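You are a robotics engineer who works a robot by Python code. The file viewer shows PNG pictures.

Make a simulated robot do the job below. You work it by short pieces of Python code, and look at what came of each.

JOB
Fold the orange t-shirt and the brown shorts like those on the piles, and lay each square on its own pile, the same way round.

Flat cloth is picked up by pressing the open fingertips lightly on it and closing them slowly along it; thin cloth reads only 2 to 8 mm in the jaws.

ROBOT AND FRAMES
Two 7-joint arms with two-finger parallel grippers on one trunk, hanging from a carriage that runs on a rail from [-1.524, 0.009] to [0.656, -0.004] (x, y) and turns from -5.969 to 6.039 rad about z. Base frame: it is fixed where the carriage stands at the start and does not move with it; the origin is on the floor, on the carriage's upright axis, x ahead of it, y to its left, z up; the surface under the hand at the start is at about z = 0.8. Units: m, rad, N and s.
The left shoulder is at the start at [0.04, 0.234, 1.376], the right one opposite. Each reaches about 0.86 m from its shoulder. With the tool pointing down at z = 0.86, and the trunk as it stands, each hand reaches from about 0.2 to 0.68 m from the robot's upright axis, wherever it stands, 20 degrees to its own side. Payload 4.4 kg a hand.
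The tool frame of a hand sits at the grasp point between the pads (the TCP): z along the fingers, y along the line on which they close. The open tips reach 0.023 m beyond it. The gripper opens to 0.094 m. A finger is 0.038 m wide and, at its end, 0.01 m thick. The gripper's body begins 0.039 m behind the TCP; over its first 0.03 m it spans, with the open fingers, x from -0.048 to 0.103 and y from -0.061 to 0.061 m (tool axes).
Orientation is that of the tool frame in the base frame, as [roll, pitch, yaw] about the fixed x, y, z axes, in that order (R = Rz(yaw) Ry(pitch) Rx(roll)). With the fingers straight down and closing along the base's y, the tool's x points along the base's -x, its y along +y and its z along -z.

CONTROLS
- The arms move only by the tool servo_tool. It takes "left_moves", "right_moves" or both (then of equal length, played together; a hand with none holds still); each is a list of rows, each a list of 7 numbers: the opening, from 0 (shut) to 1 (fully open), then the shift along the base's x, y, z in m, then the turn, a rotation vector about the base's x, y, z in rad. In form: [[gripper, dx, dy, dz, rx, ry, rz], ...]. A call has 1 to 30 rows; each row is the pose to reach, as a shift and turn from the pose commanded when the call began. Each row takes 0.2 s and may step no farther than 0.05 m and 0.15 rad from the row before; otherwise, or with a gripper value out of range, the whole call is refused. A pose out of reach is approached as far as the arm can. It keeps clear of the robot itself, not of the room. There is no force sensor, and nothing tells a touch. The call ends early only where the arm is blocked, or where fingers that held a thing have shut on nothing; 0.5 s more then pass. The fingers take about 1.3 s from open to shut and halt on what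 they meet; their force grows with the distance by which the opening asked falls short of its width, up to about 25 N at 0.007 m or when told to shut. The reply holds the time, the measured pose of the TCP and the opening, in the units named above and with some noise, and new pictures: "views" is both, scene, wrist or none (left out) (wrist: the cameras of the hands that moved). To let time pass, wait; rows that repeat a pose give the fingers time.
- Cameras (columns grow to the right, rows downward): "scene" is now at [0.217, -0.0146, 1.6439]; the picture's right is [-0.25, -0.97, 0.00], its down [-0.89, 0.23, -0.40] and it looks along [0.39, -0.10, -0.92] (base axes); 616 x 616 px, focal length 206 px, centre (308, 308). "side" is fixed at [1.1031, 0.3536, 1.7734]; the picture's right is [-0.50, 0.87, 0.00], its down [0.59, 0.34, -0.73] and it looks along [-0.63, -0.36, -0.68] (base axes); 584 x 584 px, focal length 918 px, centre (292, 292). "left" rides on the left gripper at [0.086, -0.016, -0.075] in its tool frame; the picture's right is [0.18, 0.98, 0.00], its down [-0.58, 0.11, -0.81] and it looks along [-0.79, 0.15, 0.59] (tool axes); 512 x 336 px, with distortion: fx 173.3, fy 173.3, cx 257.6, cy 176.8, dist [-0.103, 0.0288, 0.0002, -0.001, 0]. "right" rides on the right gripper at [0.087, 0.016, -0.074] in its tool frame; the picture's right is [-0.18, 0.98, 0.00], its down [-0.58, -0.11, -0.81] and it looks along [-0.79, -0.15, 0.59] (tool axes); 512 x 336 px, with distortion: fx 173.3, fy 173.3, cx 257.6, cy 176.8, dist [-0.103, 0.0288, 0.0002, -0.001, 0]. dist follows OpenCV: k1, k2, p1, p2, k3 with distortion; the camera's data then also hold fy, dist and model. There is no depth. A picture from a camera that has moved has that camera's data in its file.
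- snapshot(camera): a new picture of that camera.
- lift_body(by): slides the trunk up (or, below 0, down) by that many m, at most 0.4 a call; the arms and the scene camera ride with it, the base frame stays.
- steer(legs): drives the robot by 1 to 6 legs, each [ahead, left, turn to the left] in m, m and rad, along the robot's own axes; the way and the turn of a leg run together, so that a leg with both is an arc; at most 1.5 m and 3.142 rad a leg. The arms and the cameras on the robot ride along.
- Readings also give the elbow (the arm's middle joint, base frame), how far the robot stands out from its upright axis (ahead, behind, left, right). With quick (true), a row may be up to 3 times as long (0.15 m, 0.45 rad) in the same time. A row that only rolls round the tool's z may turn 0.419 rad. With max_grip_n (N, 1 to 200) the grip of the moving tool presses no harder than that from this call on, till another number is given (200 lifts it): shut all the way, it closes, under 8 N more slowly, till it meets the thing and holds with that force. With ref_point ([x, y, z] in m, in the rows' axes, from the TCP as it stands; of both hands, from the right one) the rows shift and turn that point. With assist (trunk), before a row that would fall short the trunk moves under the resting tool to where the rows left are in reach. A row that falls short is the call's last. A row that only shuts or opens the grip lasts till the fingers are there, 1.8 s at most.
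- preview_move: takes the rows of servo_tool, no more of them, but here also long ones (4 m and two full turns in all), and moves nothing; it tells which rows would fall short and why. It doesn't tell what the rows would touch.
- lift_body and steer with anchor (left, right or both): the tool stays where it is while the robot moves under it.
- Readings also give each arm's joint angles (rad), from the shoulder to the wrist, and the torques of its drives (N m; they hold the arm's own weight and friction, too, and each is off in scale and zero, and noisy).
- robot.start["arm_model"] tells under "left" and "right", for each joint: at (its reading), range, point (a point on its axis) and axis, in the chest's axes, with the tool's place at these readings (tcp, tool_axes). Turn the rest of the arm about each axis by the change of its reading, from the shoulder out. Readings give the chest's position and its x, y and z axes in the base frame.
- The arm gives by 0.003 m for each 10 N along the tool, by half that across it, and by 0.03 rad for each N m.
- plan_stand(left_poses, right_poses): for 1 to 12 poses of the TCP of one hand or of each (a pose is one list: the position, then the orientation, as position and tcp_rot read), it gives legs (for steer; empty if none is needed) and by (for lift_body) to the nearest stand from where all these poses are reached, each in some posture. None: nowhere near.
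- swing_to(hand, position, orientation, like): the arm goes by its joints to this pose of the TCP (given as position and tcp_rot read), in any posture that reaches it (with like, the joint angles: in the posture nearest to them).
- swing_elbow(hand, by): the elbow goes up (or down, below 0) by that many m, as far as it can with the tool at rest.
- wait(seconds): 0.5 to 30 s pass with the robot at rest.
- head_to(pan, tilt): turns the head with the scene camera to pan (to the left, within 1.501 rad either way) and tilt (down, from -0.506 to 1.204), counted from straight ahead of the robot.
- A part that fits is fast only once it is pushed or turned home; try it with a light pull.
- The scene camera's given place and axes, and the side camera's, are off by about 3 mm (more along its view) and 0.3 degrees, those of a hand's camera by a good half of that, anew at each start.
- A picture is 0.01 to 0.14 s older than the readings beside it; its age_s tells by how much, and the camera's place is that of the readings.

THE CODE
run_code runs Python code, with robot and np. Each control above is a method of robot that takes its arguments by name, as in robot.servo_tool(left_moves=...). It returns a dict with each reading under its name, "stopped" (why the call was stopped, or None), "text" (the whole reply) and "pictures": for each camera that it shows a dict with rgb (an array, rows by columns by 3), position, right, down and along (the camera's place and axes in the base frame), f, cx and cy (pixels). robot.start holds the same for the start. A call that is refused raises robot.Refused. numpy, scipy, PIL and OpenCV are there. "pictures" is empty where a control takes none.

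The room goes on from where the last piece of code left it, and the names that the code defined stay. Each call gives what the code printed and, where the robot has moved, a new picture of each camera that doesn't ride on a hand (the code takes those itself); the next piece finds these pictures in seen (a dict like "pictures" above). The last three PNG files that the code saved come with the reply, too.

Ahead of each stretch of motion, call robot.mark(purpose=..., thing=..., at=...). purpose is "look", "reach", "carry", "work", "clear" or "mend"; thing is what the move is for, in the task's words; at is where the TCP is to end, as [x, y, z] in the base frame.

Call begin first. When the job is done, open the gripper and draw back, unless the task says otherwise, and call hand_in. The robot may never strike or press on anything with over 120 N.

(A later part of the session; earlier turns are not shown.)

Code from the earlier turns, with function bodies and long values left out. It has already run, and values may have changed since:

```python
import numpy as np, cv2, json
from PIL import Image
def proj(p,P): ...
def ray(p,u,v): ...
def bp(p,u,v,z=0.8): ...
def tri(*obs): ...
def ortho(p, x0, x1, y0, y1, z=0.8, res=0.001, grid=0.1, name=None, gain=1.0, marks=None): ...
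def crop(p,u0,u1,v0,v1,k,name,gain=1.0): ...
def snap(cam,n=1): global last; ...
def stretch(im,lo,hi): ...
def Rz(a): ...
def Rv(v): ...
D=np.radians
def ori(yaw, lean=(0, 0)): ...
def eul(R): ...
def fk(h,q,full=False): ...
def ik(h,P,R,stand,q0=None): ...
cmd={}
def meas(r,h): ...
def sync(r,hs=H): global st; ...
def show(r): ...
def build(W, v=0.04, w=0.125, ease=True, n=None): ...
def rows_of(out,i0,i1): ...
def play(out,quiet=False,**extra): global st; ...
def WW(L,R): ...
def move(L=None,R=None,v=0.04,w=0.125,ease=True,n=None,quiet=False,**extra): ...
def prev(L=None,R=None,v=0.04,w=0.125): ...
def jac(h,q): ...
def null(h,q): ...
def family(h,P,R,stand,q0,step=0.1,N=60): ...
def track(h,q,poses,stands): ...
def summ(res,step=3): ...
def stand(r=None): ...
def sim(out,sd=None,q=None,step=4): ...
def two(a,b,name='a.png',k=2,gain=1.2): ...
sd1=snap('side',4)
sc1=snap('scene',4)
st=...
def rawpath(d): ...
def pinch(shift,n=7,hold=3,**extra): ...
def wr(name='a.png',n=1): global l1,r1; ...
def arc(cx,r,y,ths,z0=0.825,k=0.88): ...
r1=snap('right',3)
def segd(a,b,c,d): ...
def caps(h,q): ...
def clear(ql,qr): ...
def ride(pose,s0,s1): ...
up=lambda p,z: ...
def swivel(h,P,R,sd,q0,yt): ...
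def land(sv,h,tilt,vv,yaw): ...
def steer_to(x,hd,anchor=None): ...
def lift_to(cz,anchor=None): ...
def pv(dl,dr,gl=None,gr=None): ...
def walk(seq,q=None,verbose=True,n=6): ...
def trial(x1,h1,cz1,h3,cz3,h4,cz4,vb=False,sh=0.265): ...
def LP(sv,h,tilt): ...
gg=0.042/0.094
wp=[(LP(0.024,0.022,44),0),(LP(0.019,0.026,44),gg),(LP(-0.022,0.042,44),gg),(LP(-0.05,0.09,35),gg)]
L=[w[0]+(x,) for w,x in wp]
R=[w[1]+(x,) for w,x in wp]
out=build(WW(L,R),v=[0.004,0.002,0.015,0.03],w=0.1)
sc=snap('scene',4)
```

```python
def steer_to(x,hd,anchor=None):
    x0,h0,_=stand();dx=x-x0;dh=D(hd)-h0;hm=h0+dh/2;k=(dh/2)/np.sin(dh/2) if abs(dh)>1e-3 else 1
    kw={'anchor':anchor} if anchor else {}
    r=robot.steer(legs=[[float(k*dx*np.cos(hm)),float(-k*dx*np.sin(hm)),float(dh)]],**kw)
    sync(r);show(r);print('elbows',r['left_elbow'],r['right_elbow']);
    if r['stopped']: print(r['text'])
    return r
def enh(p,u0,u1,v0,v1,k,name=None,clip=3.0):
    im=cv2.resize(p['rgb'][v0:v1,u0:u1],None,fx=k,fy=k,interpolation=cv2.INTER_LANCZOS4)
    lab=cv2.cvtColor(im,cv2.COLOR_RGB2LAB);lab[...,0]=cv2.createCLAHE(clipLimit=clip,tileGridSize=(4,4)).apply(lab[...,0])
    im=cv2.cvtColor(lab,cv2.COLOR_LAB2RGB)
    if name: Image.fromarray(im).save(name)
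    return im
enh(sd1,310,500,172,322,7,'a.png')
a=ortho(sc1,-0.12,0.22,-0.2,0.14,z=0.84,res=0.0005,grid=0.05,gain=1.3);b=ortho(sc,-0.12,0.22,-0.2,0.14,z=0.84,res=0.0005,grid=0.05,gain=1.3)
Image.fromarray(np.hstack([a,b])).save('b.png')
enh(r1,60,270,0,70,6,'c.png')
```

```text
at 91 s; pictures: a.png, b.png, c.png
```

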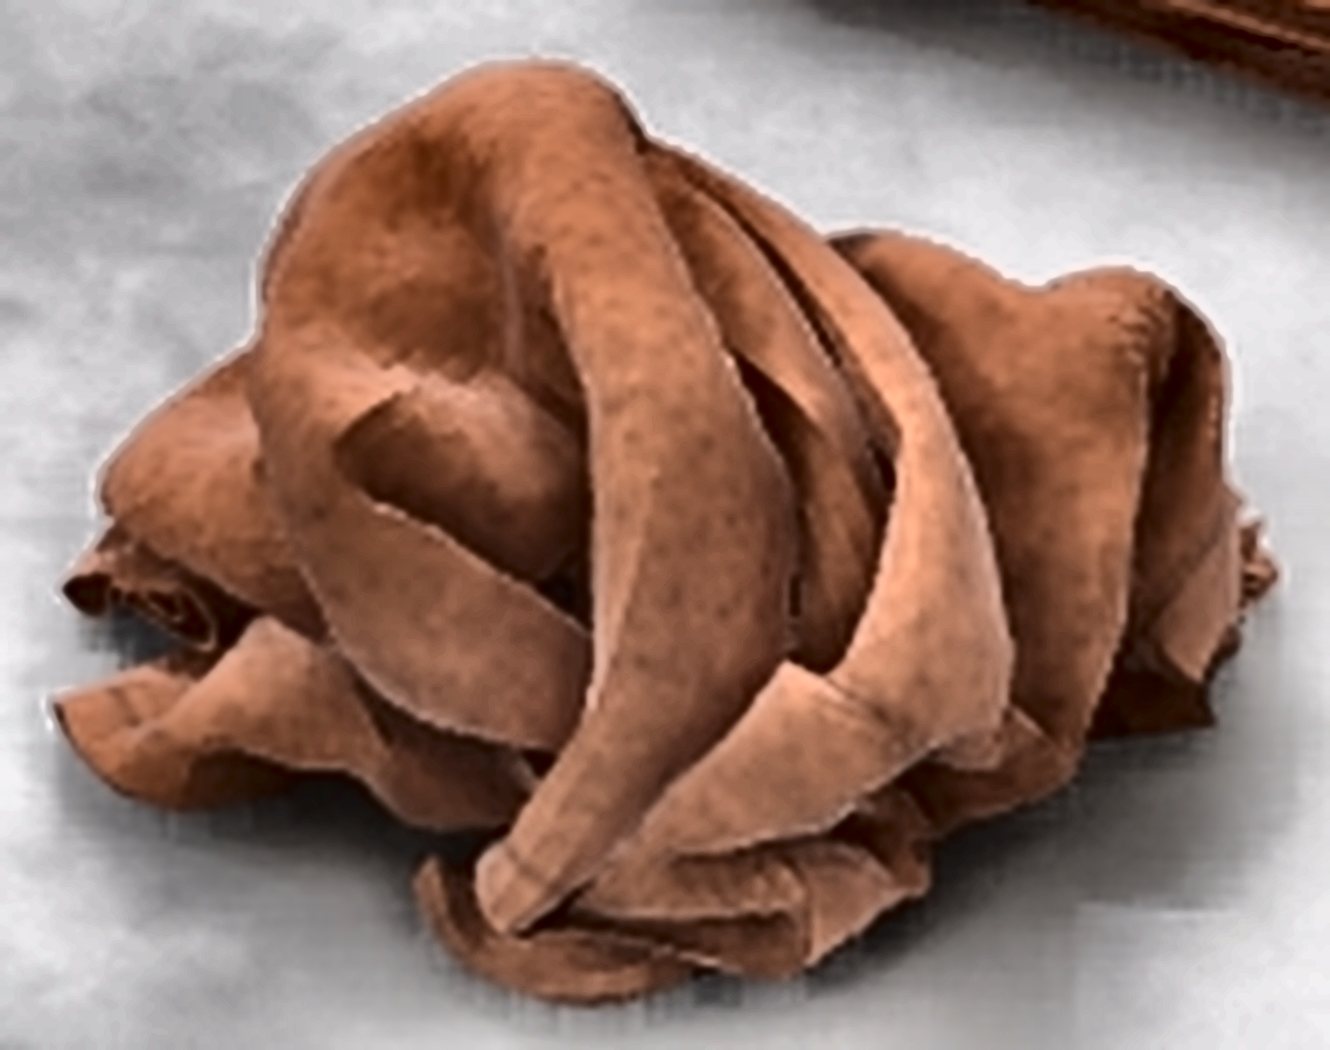

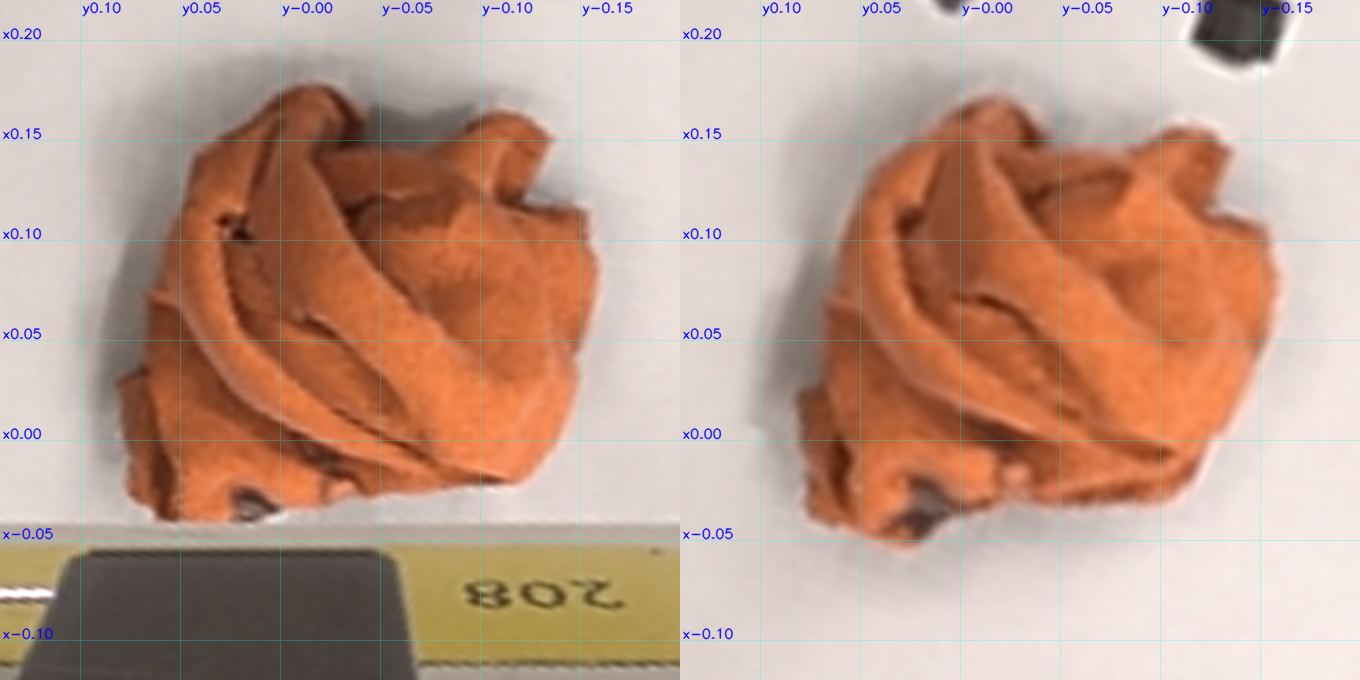

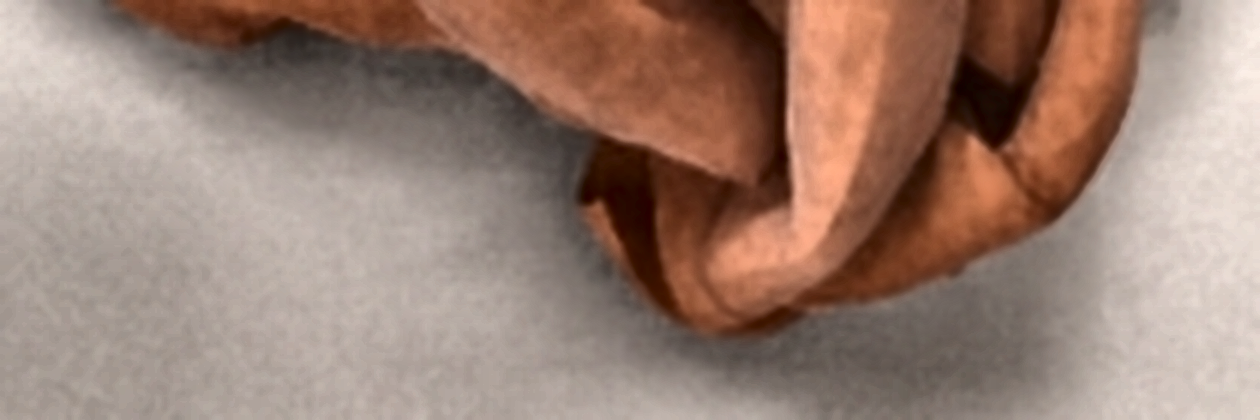

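```python
L=[([0.22,0.25,0.98],ori(-140),1.0)];R=[([0.07,0.02,0.985],ori(-100),1.0)]
out=build(WW(L,R));o=sim(out,step=5);print(clear(o['left'],o['right']));prev(L,R)
q,w=walk([(cmd['left'],cmd['right'],stand(),''),(L[0][:2],R[0][:2],stand(),'x')],n=10)
```

```text
left N 22 max err 0.0003 max elbow y 0.405 min elbow z 1.215 
   qmin [-0.02  0.09 -0.71  0.84  0.31 -1.98 -1.89] 
   qmax [ 0.71  0.54 -0.43  1.66  0.49 -1.41 -1.84]
    0 [ 0.71  0.09 -0.71  0.84  0.31 -1.98 -1.89] err 0.0 elbow [0.157 0.202 1.28 ]
    5 [ 0.52  0.23 -0.65  1.18  0.35 -1.94 -1.85] err 0.0 elbow [0.108 0.265 1.241]
    10 [ 0.34  0.35 -0.59  1.41  0.39 -1.82 -1.84] err 0.0 elbow [0.055 0.317 1.221]
    15 [ 0.16  0.45 -0.51  1.56  0.43 -1.64 -1.85] err 0.0 elbow [-1.000e-03  3.640e-01  1.215e+00]
    20 [-0.01  0.54 -0.44  1.65  0.48 -1.43 -1.88] err 0.0 elbow [-0.053  0.402  1.221]
    21 [-0.02  0.54 -0.43  1.66  0.49 -1.41 -1.89] err 0.0 elbow [-0.057  0.405  1.222]
right N 22 max err 0.0001 max elbow y -0.229 min elbow z 1.175 
   qmin [ 0.02  0.04 -1.23  1.4   0.04 -1.58  0.16] 
   qmax [ 0.65  0.3  -1.01  1.68  1.3  -1.22  2.62]
    0 [ 0.65  0.25 -1.23  1.4   1.3  -1.33  0.16] err 0.0 elbow [ 0.054 -0.334  1.262]
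    5 [ 0.51  0.3  -1.21  1.57  1.02 -1.22  0.85] err 0.0 elbow [ 0.01  -0.344  1.236]
    10 [ 0.35  0.27 -1.17  1.67  0.65 -1.27  1.54] err 0.0 elbow [-0.041 -0.327  1.207]
    15 [ 0.18  0.17 -1.1   1.68  0.31 -1.42  2.12] err 0.0 elbow [-0.093 -0.285  1.184]
    20 [ 0.03  0.05 -1.02  1.61  0.06 -1.57  2.58] err 0.0 elbow [-0.138 -0.233  1.175]
    21 [ 0.02  0.04 -1.01  1.6   0.04 -1.58  2.62] err 0.0 elbow [-0.14  -0.229  1.175]
(0.106, 0.193)
N 22 every row is in reach
x err 0.0 elbow y 0.4 clear [0.097 0.193] q6 1.98 q2 0.05 
     L [-0.03  0.53 -0.41  1.66  0.47 -1.42 -1.9 ] [-0.06  0.4   1.22] R [ 0.04  0.05 -1.03  1.6   0.06 -1.58  2.64] [-0.14 -0.23  1.18]
at 91 s; pictures: scene, side
```

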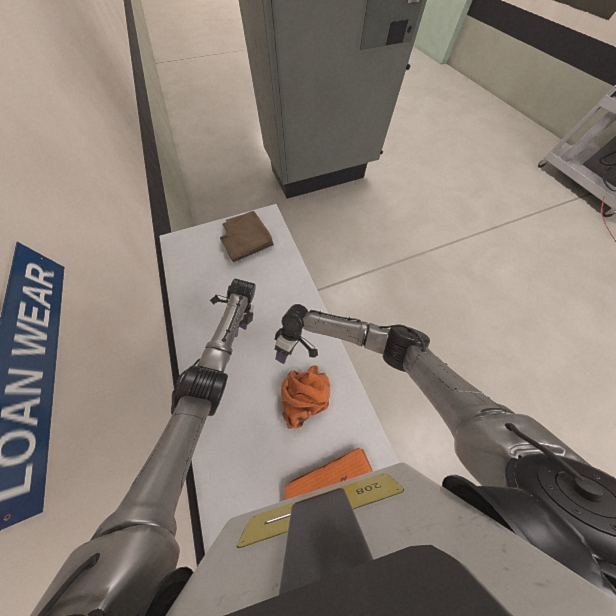

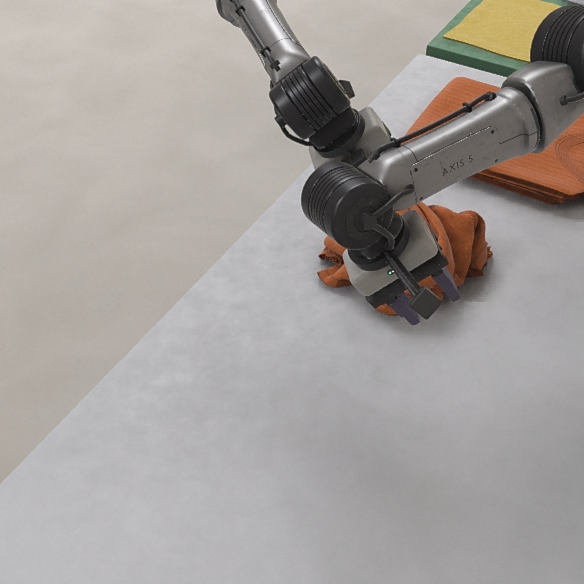

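```python
def world(X,sd=None):
    sd=sd or stand();return Rz(sd[1])@X+[sd[0],0,sd[2]]
def swing(h,P,R,yt=None,q0=None,go=True):
    sd=stand();qa=np.array(st[h+'_joint angles'])
    q,e,el=ik(h,P,R,sd,qa if q0 is None else q0)
    if yt is not None:
        fam=[f for f in family(h,P,R,sd,q,0.1,25) if f[0][1]>-0.08 and f[2][2]<sd[2]+0.05]
        q,e,el=min(fam,key=lambda f:abs(f[2][1]-yt))
    o='right' if h=='left' else 'left';qo=np.array(st[o+'_joint angles']);zs=[];ey=[];cl=[];py=[]
    for a in np.linspace(0,1,11):
        qq=qa+(q-qa)*a;p,r_,pts,ax=fk(h,qq,True);zs.append(world(p)[2]);py.append(max(world(p)[1],world(pts[5])[1]));ey.append(world(pts[3])[1]);cl.append(clear(qq,qo) if h=='left' else clear(qo,qq))
    print('swing',h,'q',q.round(2),'err',round(e,4),'elbow',el.round(2),'min z',round(min(zs),3),'max elbow y',round(max(ey),3),'max hand y',round(max(py),3),'clear',np.min(cl,0))
    if go:
        assert e<2e-3 and max(ey)<0.405 and max(py)<0.42 and np.min(cl)>0.0
        r=robot.swing_to(hand=h,position=[float(a) for a in P],orientation=eul(R),like=[float(a) for a in q]);sync(r,[h]);show(r);print('elbows',r['left_elbow'],r['right_elbow'])
    return q
robot.mark(purpose='reach',thing='orange t-shirt',at=[0.12,0.235,0.94])
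swing('left',[0.12,0.235,0.94],ori(-115),yt=0.31)
robot.mark(purpose='reach',thing='orange t-shirt',at=[0.08,0.01,0.98])
R=[([0.08,0.01,0.98],ori(-100),1.0)];o=sim(build(WW(None,R)),step=0);print(clear(np.array(st['left_joint angles']),o['right']))
move(None,R)
wr('a.png',3)
```

```text
swing left q [-0.34  0.2  -0.09  1.74  0.16 -1.38 -1.74] err 0.0 elbow [-0.18  0.31  1.19] min z 0.93 max elbow y 0.311 max hand y 0.235 clear [0.052 0.186]
t 93.4 stopped None base [-0.175, 0.0002, -0.138] chest z 1.5493
  left [0.1206 0.2352 0.9405] err mm [0. 0. 0.] rot err [0. 0. 0.] w 0.0425 q [-0.337, 0.239, -0.129, 1.745, 0.185, -1.377, -1.7] tau [0.81, 3.99, 0.18, 6.74, -0.15, -0.13, 0.07]
  right [ 0.215 -0.024  1.067] err mm [0.1 0.1 0.1] rot err [0. 0. 0.] w 0.0418 q [0.661, 0.251, -1.236, 1.384, 1.319, -1.349, 0.099] tau [16.51, -0.06, 6.45, 6.06, 0.78, 0.03, 0.35]
elbows [-0.181, 0.324, 1.195] [0.058, -0.333, 1.264]
right N 22 max err 0.0001 max elbow y -0.235 min elbow z 1.175 
   qmin [ 0.04  0.05 -1.23  1.4   0.06 -1.57  0.16] 
   qmax [ 0.65  0.3  -1.    1.67  1.3  -1.21  2.6 ]
(0.047, 0.194)
rows 22 wall 5.0
t 98.2 stopped None base [-0.175, 0.0002, -0.138] chest z 1.5493
  left [0.1202 0.2348 0.9401] err mm [-0.4 -0.4 -0.4] rot err [ 0.     0.001 -0.002] w 0.0425 q [-0.335, 0.239, -0.129, 1.744, 0.185, -1.377, -1.7] tau [1.12, 3.38, 0.38, 6.1, -0.14, -0.08, 0.13]
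  right [0.0802 0.0099 0.9802] err mm [ 0.2 -0.1  0.2] rot err [-0.002  0.002 -0.002] w 0.0928 q [0.028, 0.044, -0.979, 1.588, 0.049, -1.569, 2.588] tau [6.06, -4.37, 0.89, 7.6, 0.25, -0.06, 0.3]
at 98 s; pictures: scene, side, a.png
```

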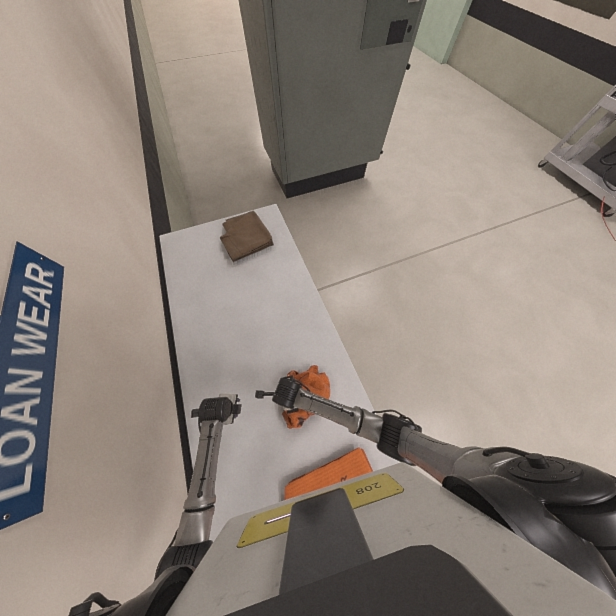

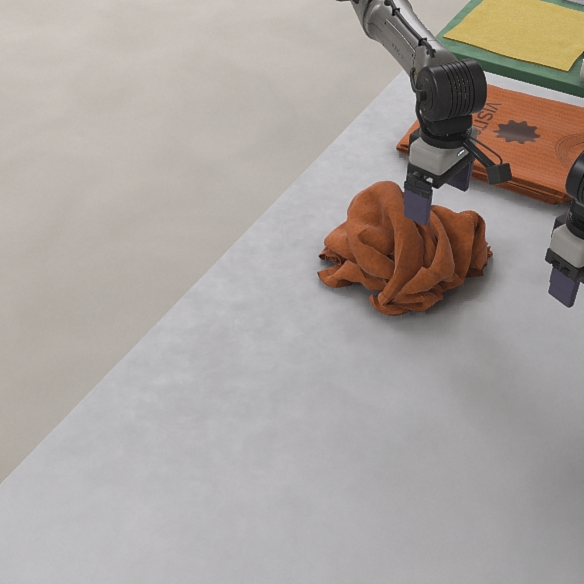

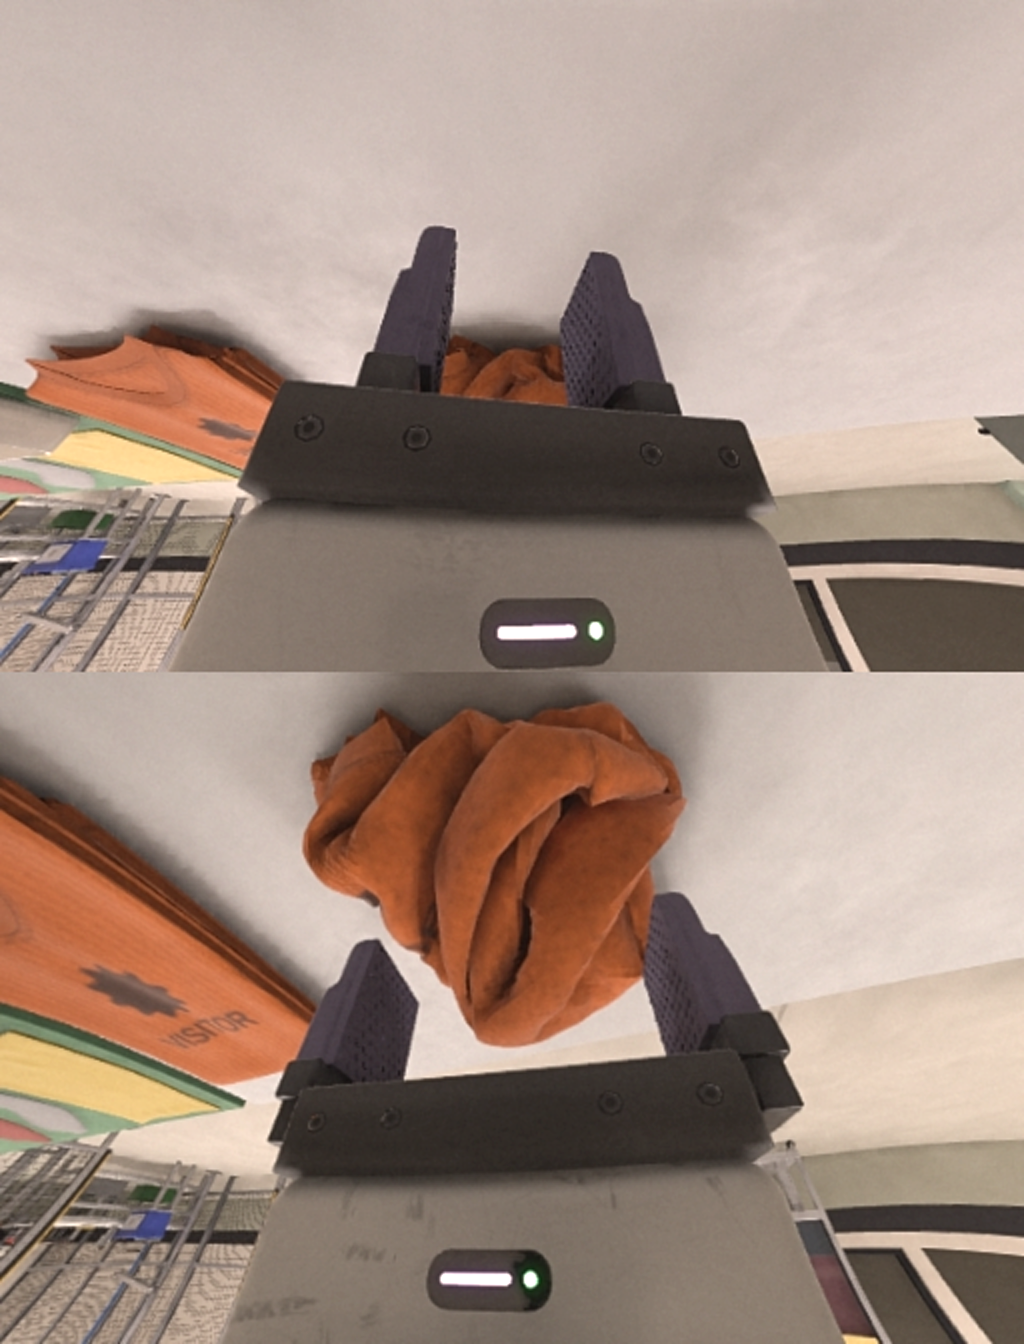

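```python
r1=snap('right',8);l1=snap('left',6)
enh(r1,145,350,8,195,6,'a.png')
enh(l1,0,150,150,245,8,'b.png',2)
enh(l1,215,295,155,205,12,'c.png',2)
rA=r1;lA=l1
print(tri((r1,145+530/6,8+330/6),(sd1,310+790/7,172+662/7)))
```

```text
(array([0.05015972, 0.00342312, 0.79936926]), [0.015884940934974792, 0.01588494093497486])
at 98 s; pictures: a.png, b.png, c.png
```

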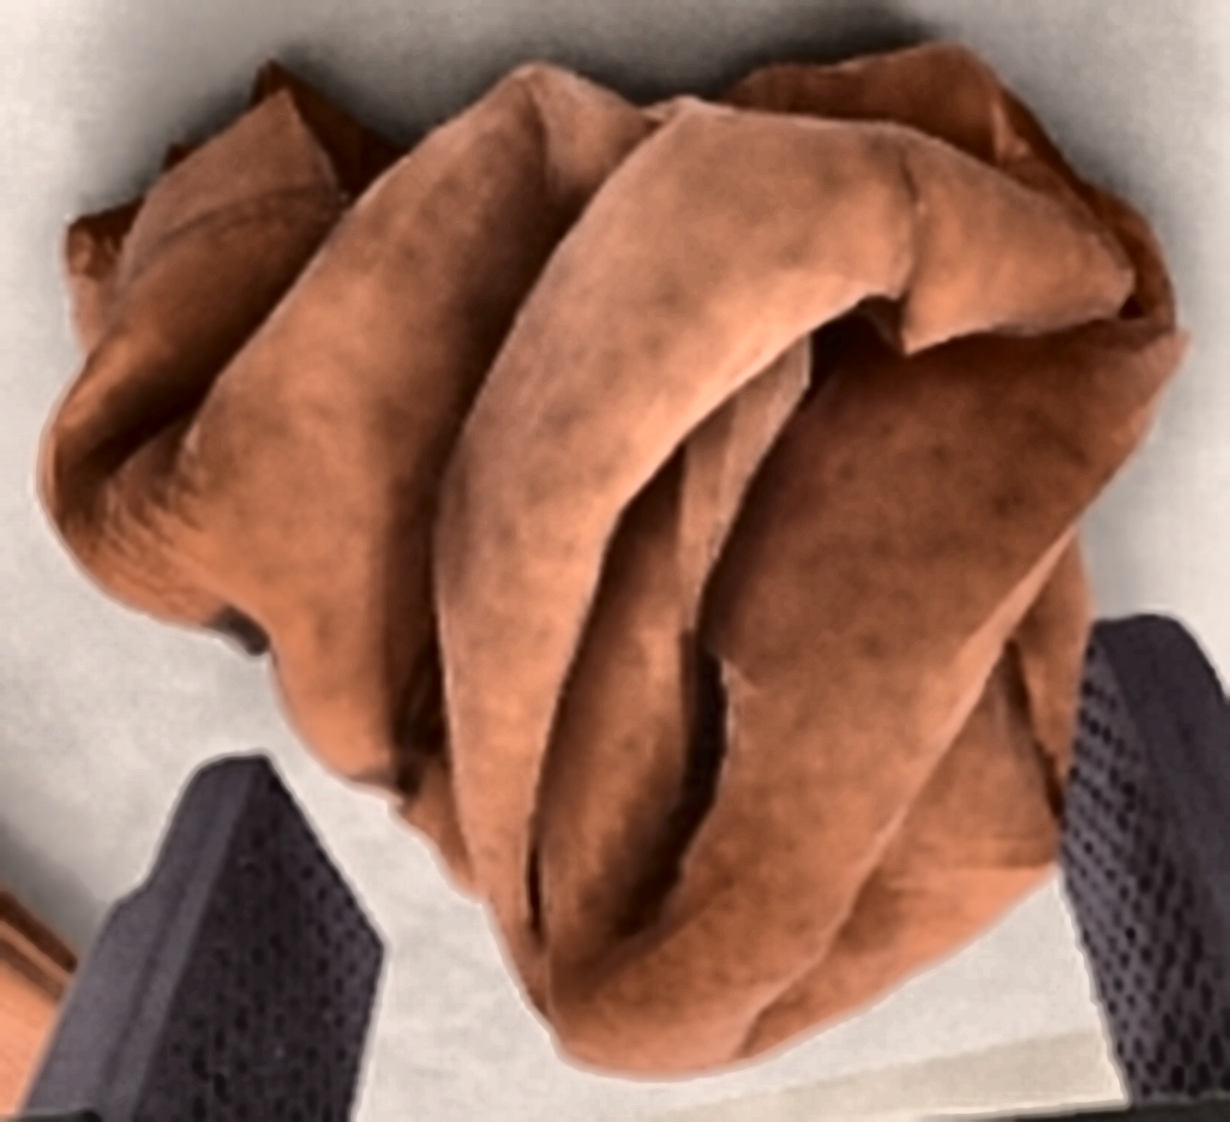

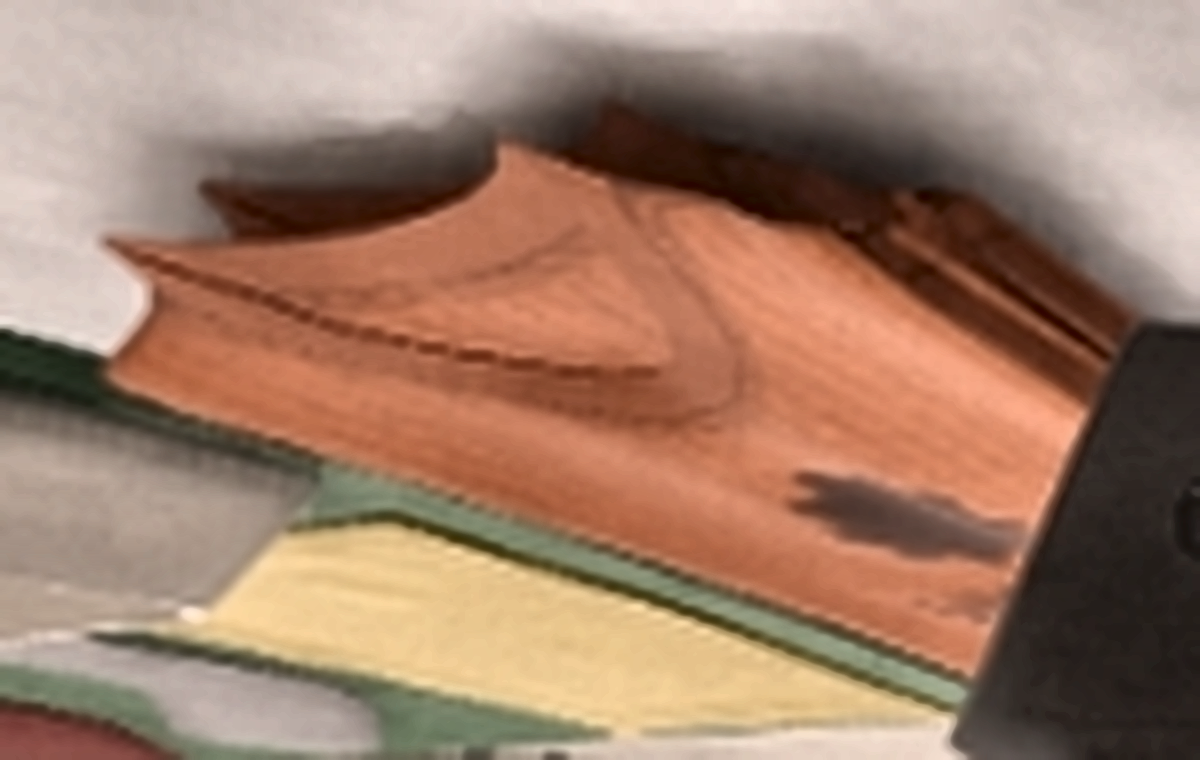

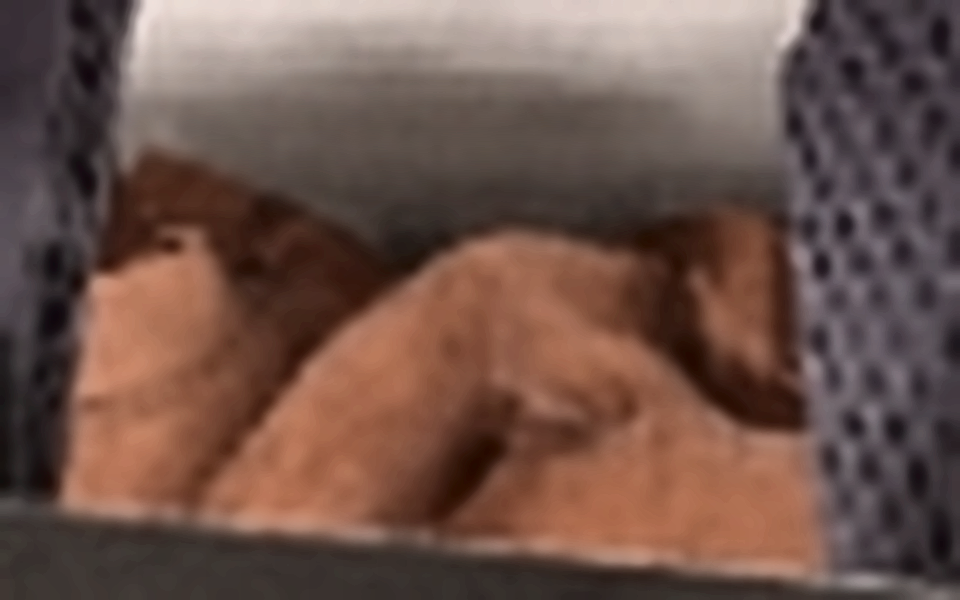

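```python
f=lambda u,v:(r1,145+u/6,8+v/6);gS=lambda u,v:(sd1,310+u/7,172+v/7)
print('corner',tri(f(908,350),gS(790,662)))
print('seam',tri(f(915,200),gS(870,715)))
print('tip',tri(f(1185,340),gS(510,925)))
print('collar',tri(f(285,92),gS(1200,680)),tri(f(270,62),gS(1212,725)))
print('shoulder',tri(f(530,65),gS(1075,770)))
print('hump',tri(f(650,1075),gS(520,62)))
```

```text
corner (array([0.12338931, 0.01389759, 0.86887967]), [0.0009951904583650776, 0.0009951904583651498])
seam (array([0.12897835, 0.03475439, 0.86776024]), [0.0008376762439093155, 0.0008376762439093838])
tip (array([ 0.18131404, -0.02088959,  0.82351952]), [0.0004745709156575995, 0.0004745709156576537])
collar (array([0.03291096, 0.07752408, 0.82286812]), [0.0006957230688914819, 0.0006957230688914782]) (array([0.02774944, 0.0810603 , 0.80692995]), [0.0009822649060651138, 0.0009822649060650904])
shoulder (array([0.07477423, 0.06484507, 0.82307748]), [0.0006993068404927894, 0.0006993068404928196])
hump (array([ 0.03214159, -0.0984382 ,  0.92407868]), [0.002378012716491137, 0.0023780127164913286])
at 98 s; pictures: none, as the robot has not moved
```

```python
robot.mark(purpose='reach',thing='orange t-shirt',at=[0.132,0.022,0.858])
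g=0.065/0.094
move(None,[([0.128,0.022,0.925],ori(-62),g),([0.132,0.022,0.858],ori(-55),g)],v=[0.03,0.02],quiet=True)
wr('a.png')
pinch({'right':[0,0,0]},n=4,hold=3)
robot.mark(purpose='carry',thing='orange t-shirt',at=[0.33,-0.03,1.62])
R=[([0.16,0.0,1.05],ori(-45)),([0.24,-0.03,1.3],ori(-20,(20,0))),([0.32,-0.04,1.54],ori(0,(50,10)))]
out=build(WW(None,R));sim(out,step=4);prev(None,R)
```

```text
rows 7 wall 217.1
t 113.3 stopped None base [-0.175, 0.0002, -0.138] chest z 1.5497
  left [0.1198 0.2348 0.94  ] err mm [-0.8 -0.4 -0.5] rot err [ 0.     0.001 -0.002] w 0.0425 q [-0.335, 0.239, -0.129, 1.744, 0.185, -1.375, -1.7] tau [1.0, 3.29, -0.2, 6.85, -0.07, -0.05, 0.13]
  right [0.1317 0.0218 0.8583] err mm [-0.3 -0.2  0.3] rot err [-0.001 -0.001  0.   ] w 0.0079 q [0.288, -0.093, -1.183, 0.88, 0.26, -1.089, 1.874] tau [9.6, -5.92, 2.33, 6.43, 0.24, 0.08, 0.32]
right N 20 max err 0.0001 max elbow y -0.203 min elbow z 1.194 
   qmin [ 0.29 -0.06 -1.18  0.98  0.27 -1.98  1.24] 
   qmax [ 1.3   0.21 -1.    2.11  0.64 -1.16  1.87]
    0 [ 0.29 -0.06 -1.18  0.98  0.27 -1.16  1.87] err 0.0 elbow [-0.045 -0.203  1.196]
    4 [ 0.35  0.1  -1.16  1.56  0.36 -1.61  1.82] err 0.0 elbow [-0.029 -0.267  1.202]
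    8 [ 0.54  0.15 -1.15  1.9   0.43 -1.89  1.7 ] err 0.0 elbow [ 0.031 -0.295  1.236]
    12 [ 0.9   0.19 -1.15  2.06  0.63 -1.98  1.6 ] err 0.0 elbow [ 0.123 -0.321  1.326]
    16 [ 1.17  0.2  -1.06  2.11  0.64 -1.92  1.39] err 0.0 elbow [ 0.171 -0.334  1.419]
    19 [ 1.3   0.21 -1.    2.07  0.64 -1.83  1.24] err 0.0 elbow [ 0.184 -0.341  1.467]
N 20 every row is in reach
at 113 s; pictures: scene, side, a.png
```

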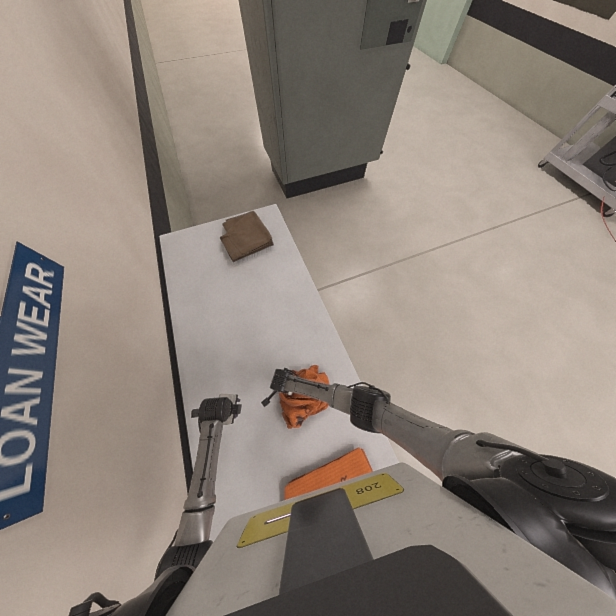

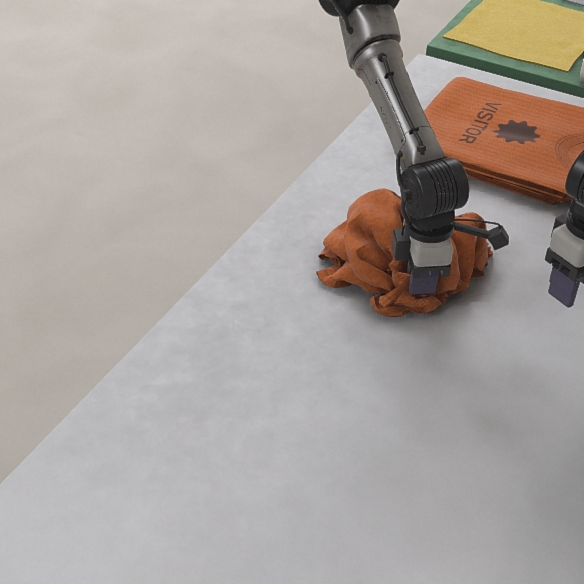

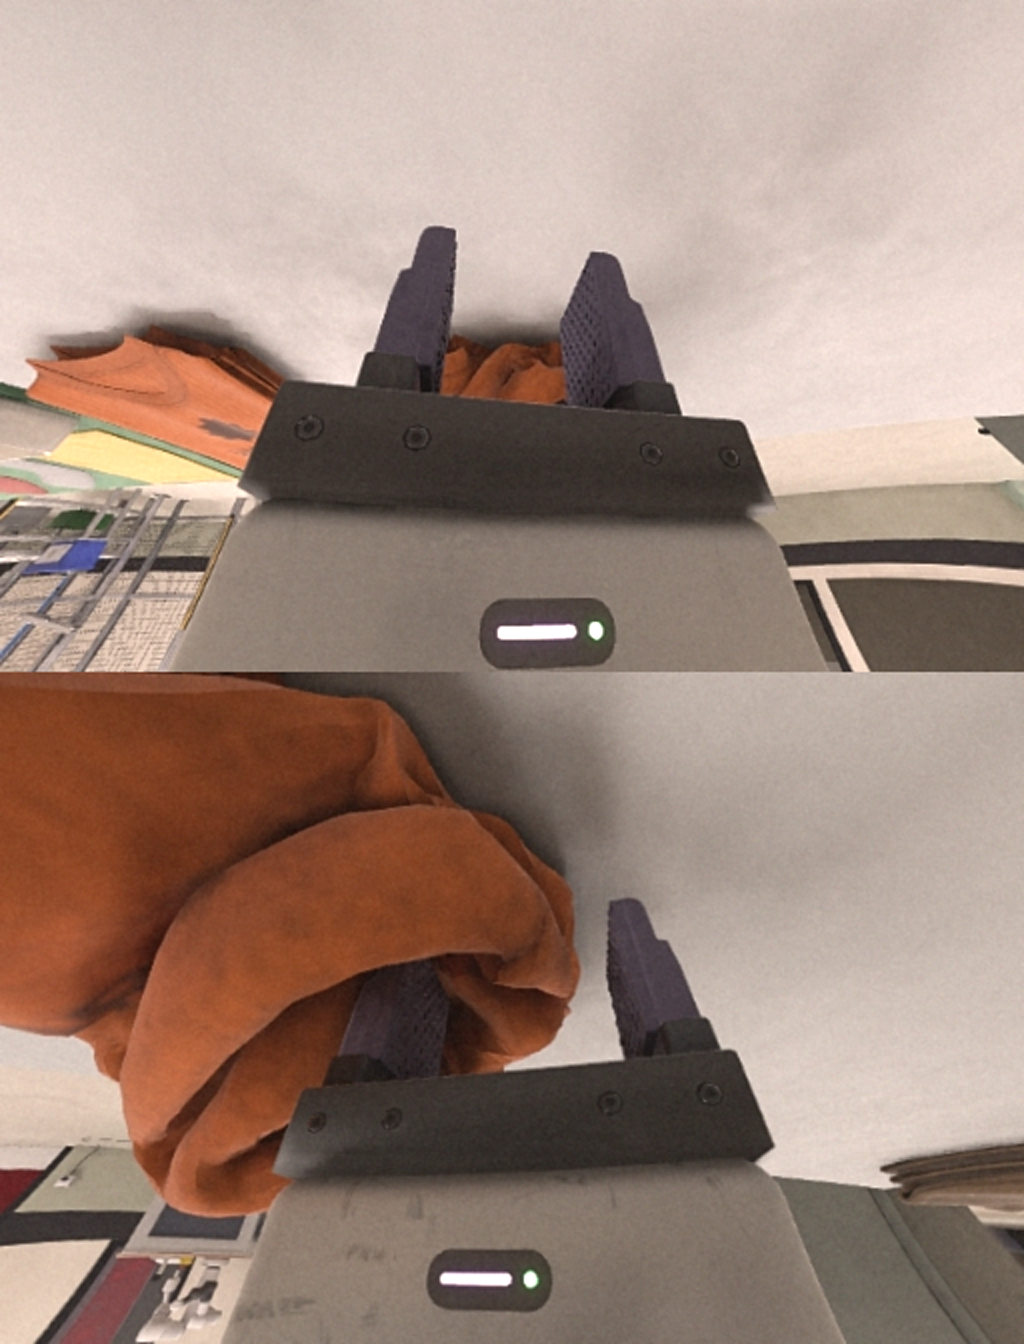

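```python
def pics(r,name='a.png'):
    global l1,r1
    p=r['pictures'];ims=[]
    if 'left' in p: l1=p['left'];ims.append(l1['rgb'])
    if 'right' in p: r1=p['right'];ims.append(r1['rgb'])
    if ims: Image.fromarray(np.clip(cv2.resize(np.vstack(ims),None,fx=2,fy=2,interpolation=cv2.INTER_CUBIC)*1.2,0,255).astype(np.uint8)).save(name)
r=play(out,views='wrist');pics(r)
r=lift_to(1.632)
```

```text
rows 20 wall 82.0
t 117.9 stopped None base [-0.175, 0.0002, -0.138] chest z 1.5498
  left [0.1197 0.2349 0.94  ] err mm [-0.9 -0.3 -0.5] rot err [ 0.     0.001 -0.002] w 0.0425 q [-0.335, 0.239, -0.129, 1.744, 0.185, -1.375, -1.7] tau [1.4, 3.58, 0.04, 6.5, -0.07, -0.03, 0.0]
  right [ 0.3196 -0.0398  1.5401] err mm [-0.4  0.2  0.1] rot err [-0.001  0.    -0.001] w 0.0073 q [1.525, 0.321, -1.241, 2.073, 0.808, -1.651, 1.45] tau [20.74, 2.12, 10.09, 0.06, -0.69, 0.22, 0.36]
t 120.1 stopped None base [-0.175, 0.0002, -0.138] chest z 1.6313
  left [0.1198 0.2347 1.0217] err mm [0. 0. 0.] rot err [0. 0. 0.] w 0.0425 q [-0.335, 0.239, -0.129, 1.744, 0.185, -1.377, -1.7] tau [1.36, 4.64, -0.1, 6.44, -0.01, -0.18, 0.1]
  right [ 0.3199 -0.0398  1.6214] err mm [0. 0. 0.] rot err [0. 0. 0.] w 0.0073 q [1.529, 0.321, -1.246, 2.073, 0.81, -1.648, 1.452] tau [20.71, 1.83, 10.22, -0.37, -0.55, 0.22, 0.26]
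elbows [-0.181, 0.324, 1.277] [0.183, -0.376, 1.626]
at 120 s; pictures: scene, side, a.png
```

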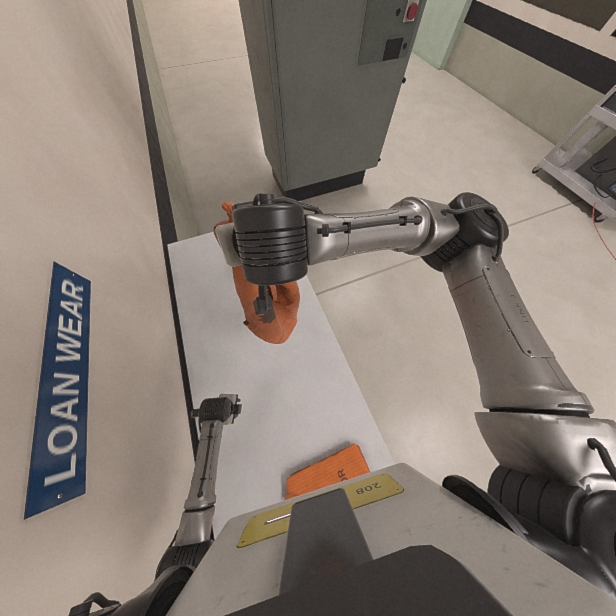

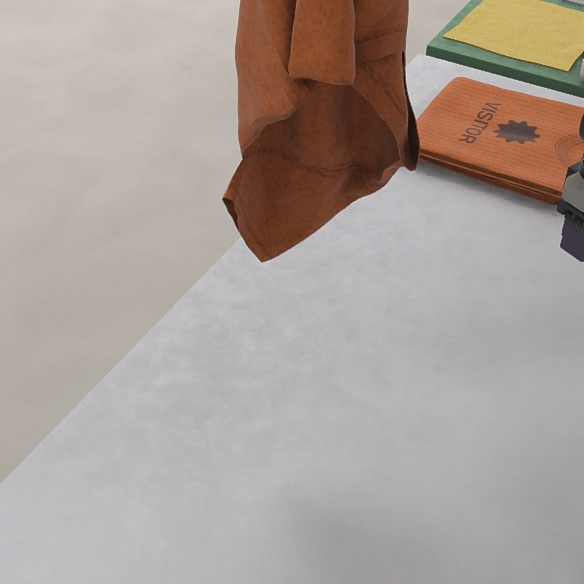

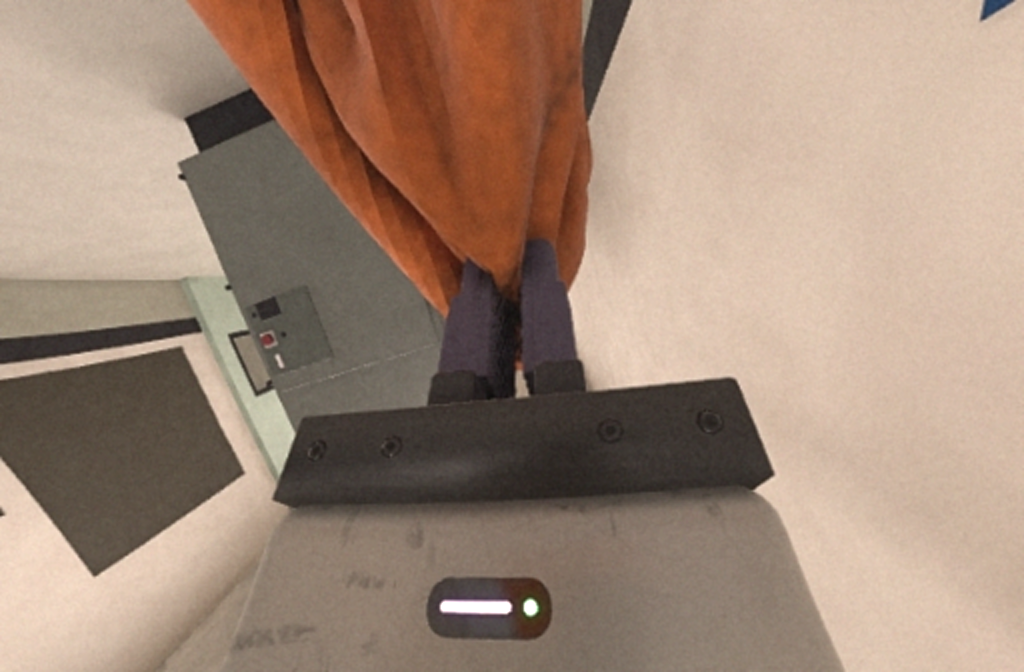

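```python
sd=seen['side'];sc=seen['scene']
enh(sd,205,440,0,280,4,'a.png',2.5)
enh(sc,205,320,190,355,6,'b.png',2)
def atx(p,u,v,x):
    d=ray(p,u,v);return p['position']+d*(x-p['position'][0])/d[0]
for x in (0.28,0.33,0.38): print(x,atx(sd,262,262,x).round(3),atx(sd,415,168,x).round(3),atx(sd,325,80,x).round(3))
```

```text
0.28 [ 0.28  -0.17   0.917] [0.28  0.043 1.154] [ 0.28  -0.077  1.234]
0.33 [ 0.33  -0.138  0.969] [0.33  0.062 1.192] [ 0.33  -0.051  1.267]
0.38 [ 0.38  -0.106  1.021] [0.38 0.08 1.23] [ 0.38  -0.025  1.299]
at 120 s; pictures: a.png, b.png
```

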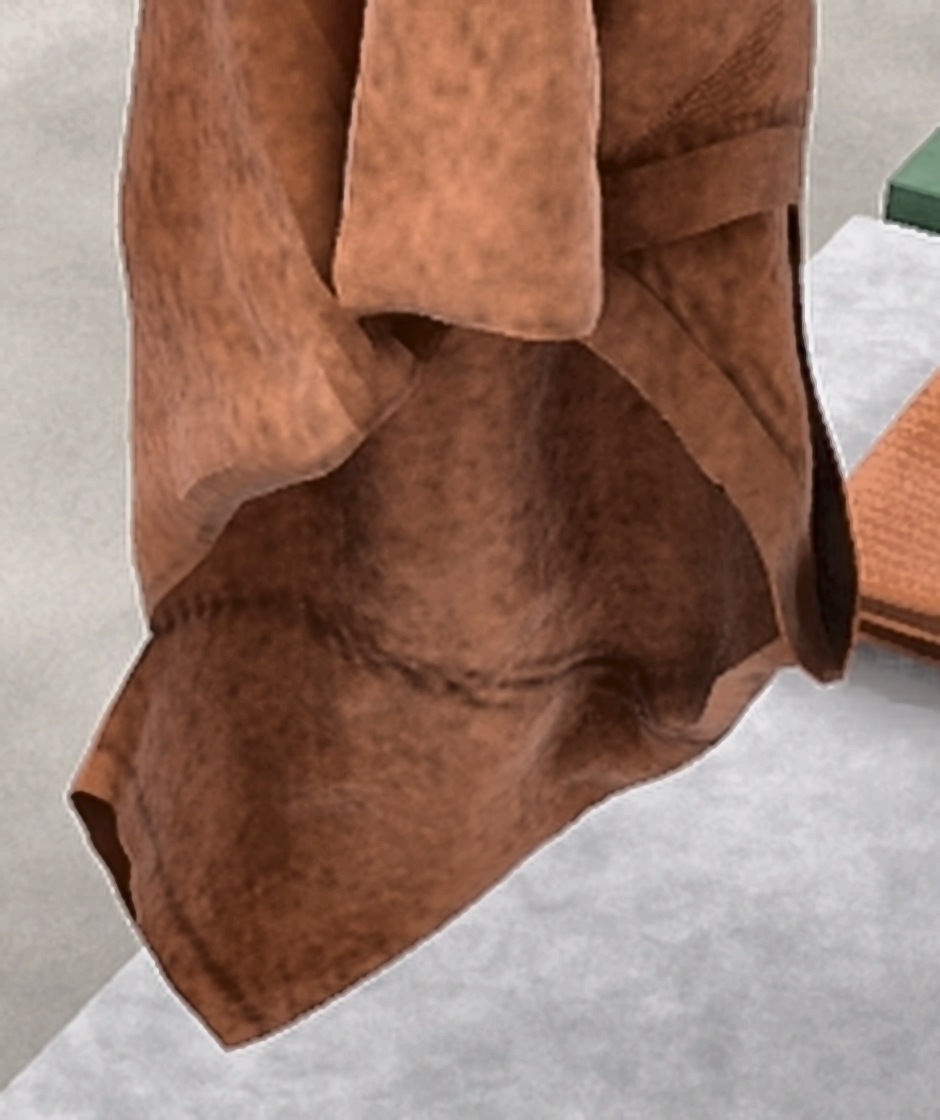

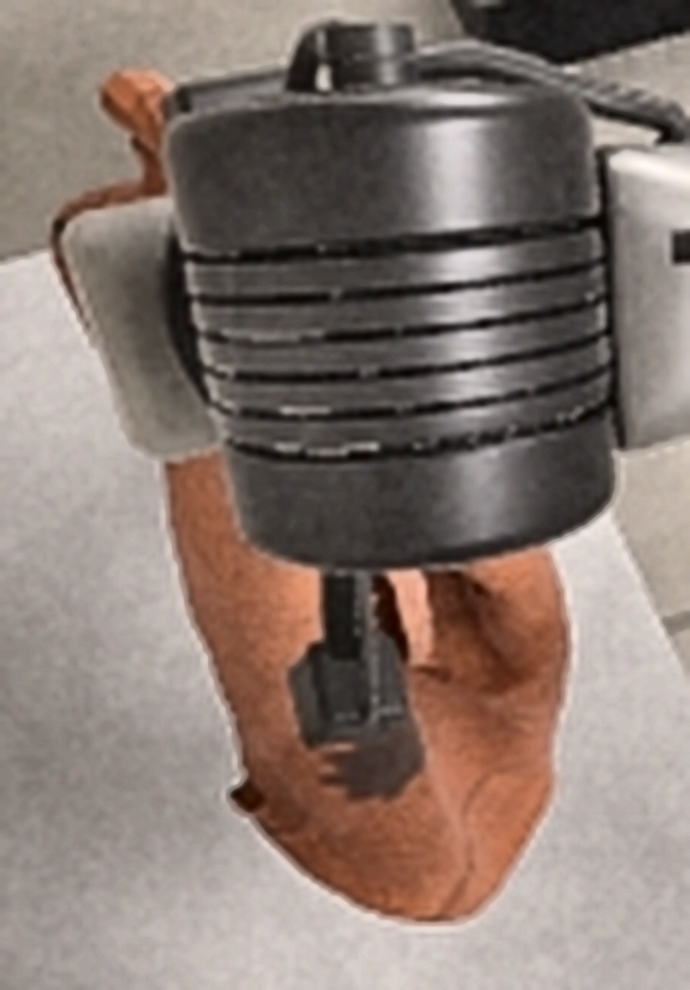

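```python
print('shoulder',tri((sd,377.5,186),(sc,276.7,342.5)))
print('collar',tri((sd,412,170),(sc,243.5,323)))
for x in (0.2,0.24,0.28,0.32):
    print(x,[ (atx(sd,u,v,x).round(3),proj(sc,atx(sd,u,v,x)).round(0)) for u,v in ((377.5,186),(412,170),(262,262),(222,198))])
l1=snap('left',1);Image.fromarray(cv2.resize(l1['rgb'],None,fx=2,fy=2)).save('a.png');print(last.get('clock'))
```

```text
shoulder (array([ 0.26925604, -0.00587379,  1.10378516]), [0.0010026507361651999, 0.0010026507361651747])
collar (array([0.35213605, 0.07193407, 1.20636323]), [0.004792192945951796, 0.004792192945951798])
0.2 [(array([ 0.2  , -0.037,  1.048]), array([292., 358.])), (array([0.2  , 0.009, 1.09 ]), array([280., 361.])), (array([ 0.2  , -0.221,  0.834]), array([328., 352.])), (array([ 0.2  , -0.288,  0.932]), array([343., 342.]))]
0.24 [(array([ 0.24, -0.02,  1.08]), array([283., 349.])), (array([0.24 , 0.024, 1.12 ]), array([271., 351.])), (array([ 0.24 , -0.195,  0.876]), array([321., 345.])), (array([ 0.24, -0.26,  0.97]), array([335., 335.]))]
0.28 [(array([ 0.28 , -0.002,  1.112]), array([275., 340.])), (array([0.28 , 0.039, 1.15 ]), array([263., 341.])), (array([ 0.28 , -0.17 ,  0.917]), array([313., 337.])), (array([ 0.28 , -0.231,  1.007]), array([326., 327.]))]
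0.32 [(array([0.32 , 0.015, 1.144]), array([266., 330.])), (array([0.32 , 0.055, 1.181]), array([254., 331.])), (array([ 0.32 , -0.144,  0.959]), array([305., 329.])), (array([ 0.32 , -0.203,  1.044]), array([317., 319.]))]
None
at 121 s; pictures: a.png
```

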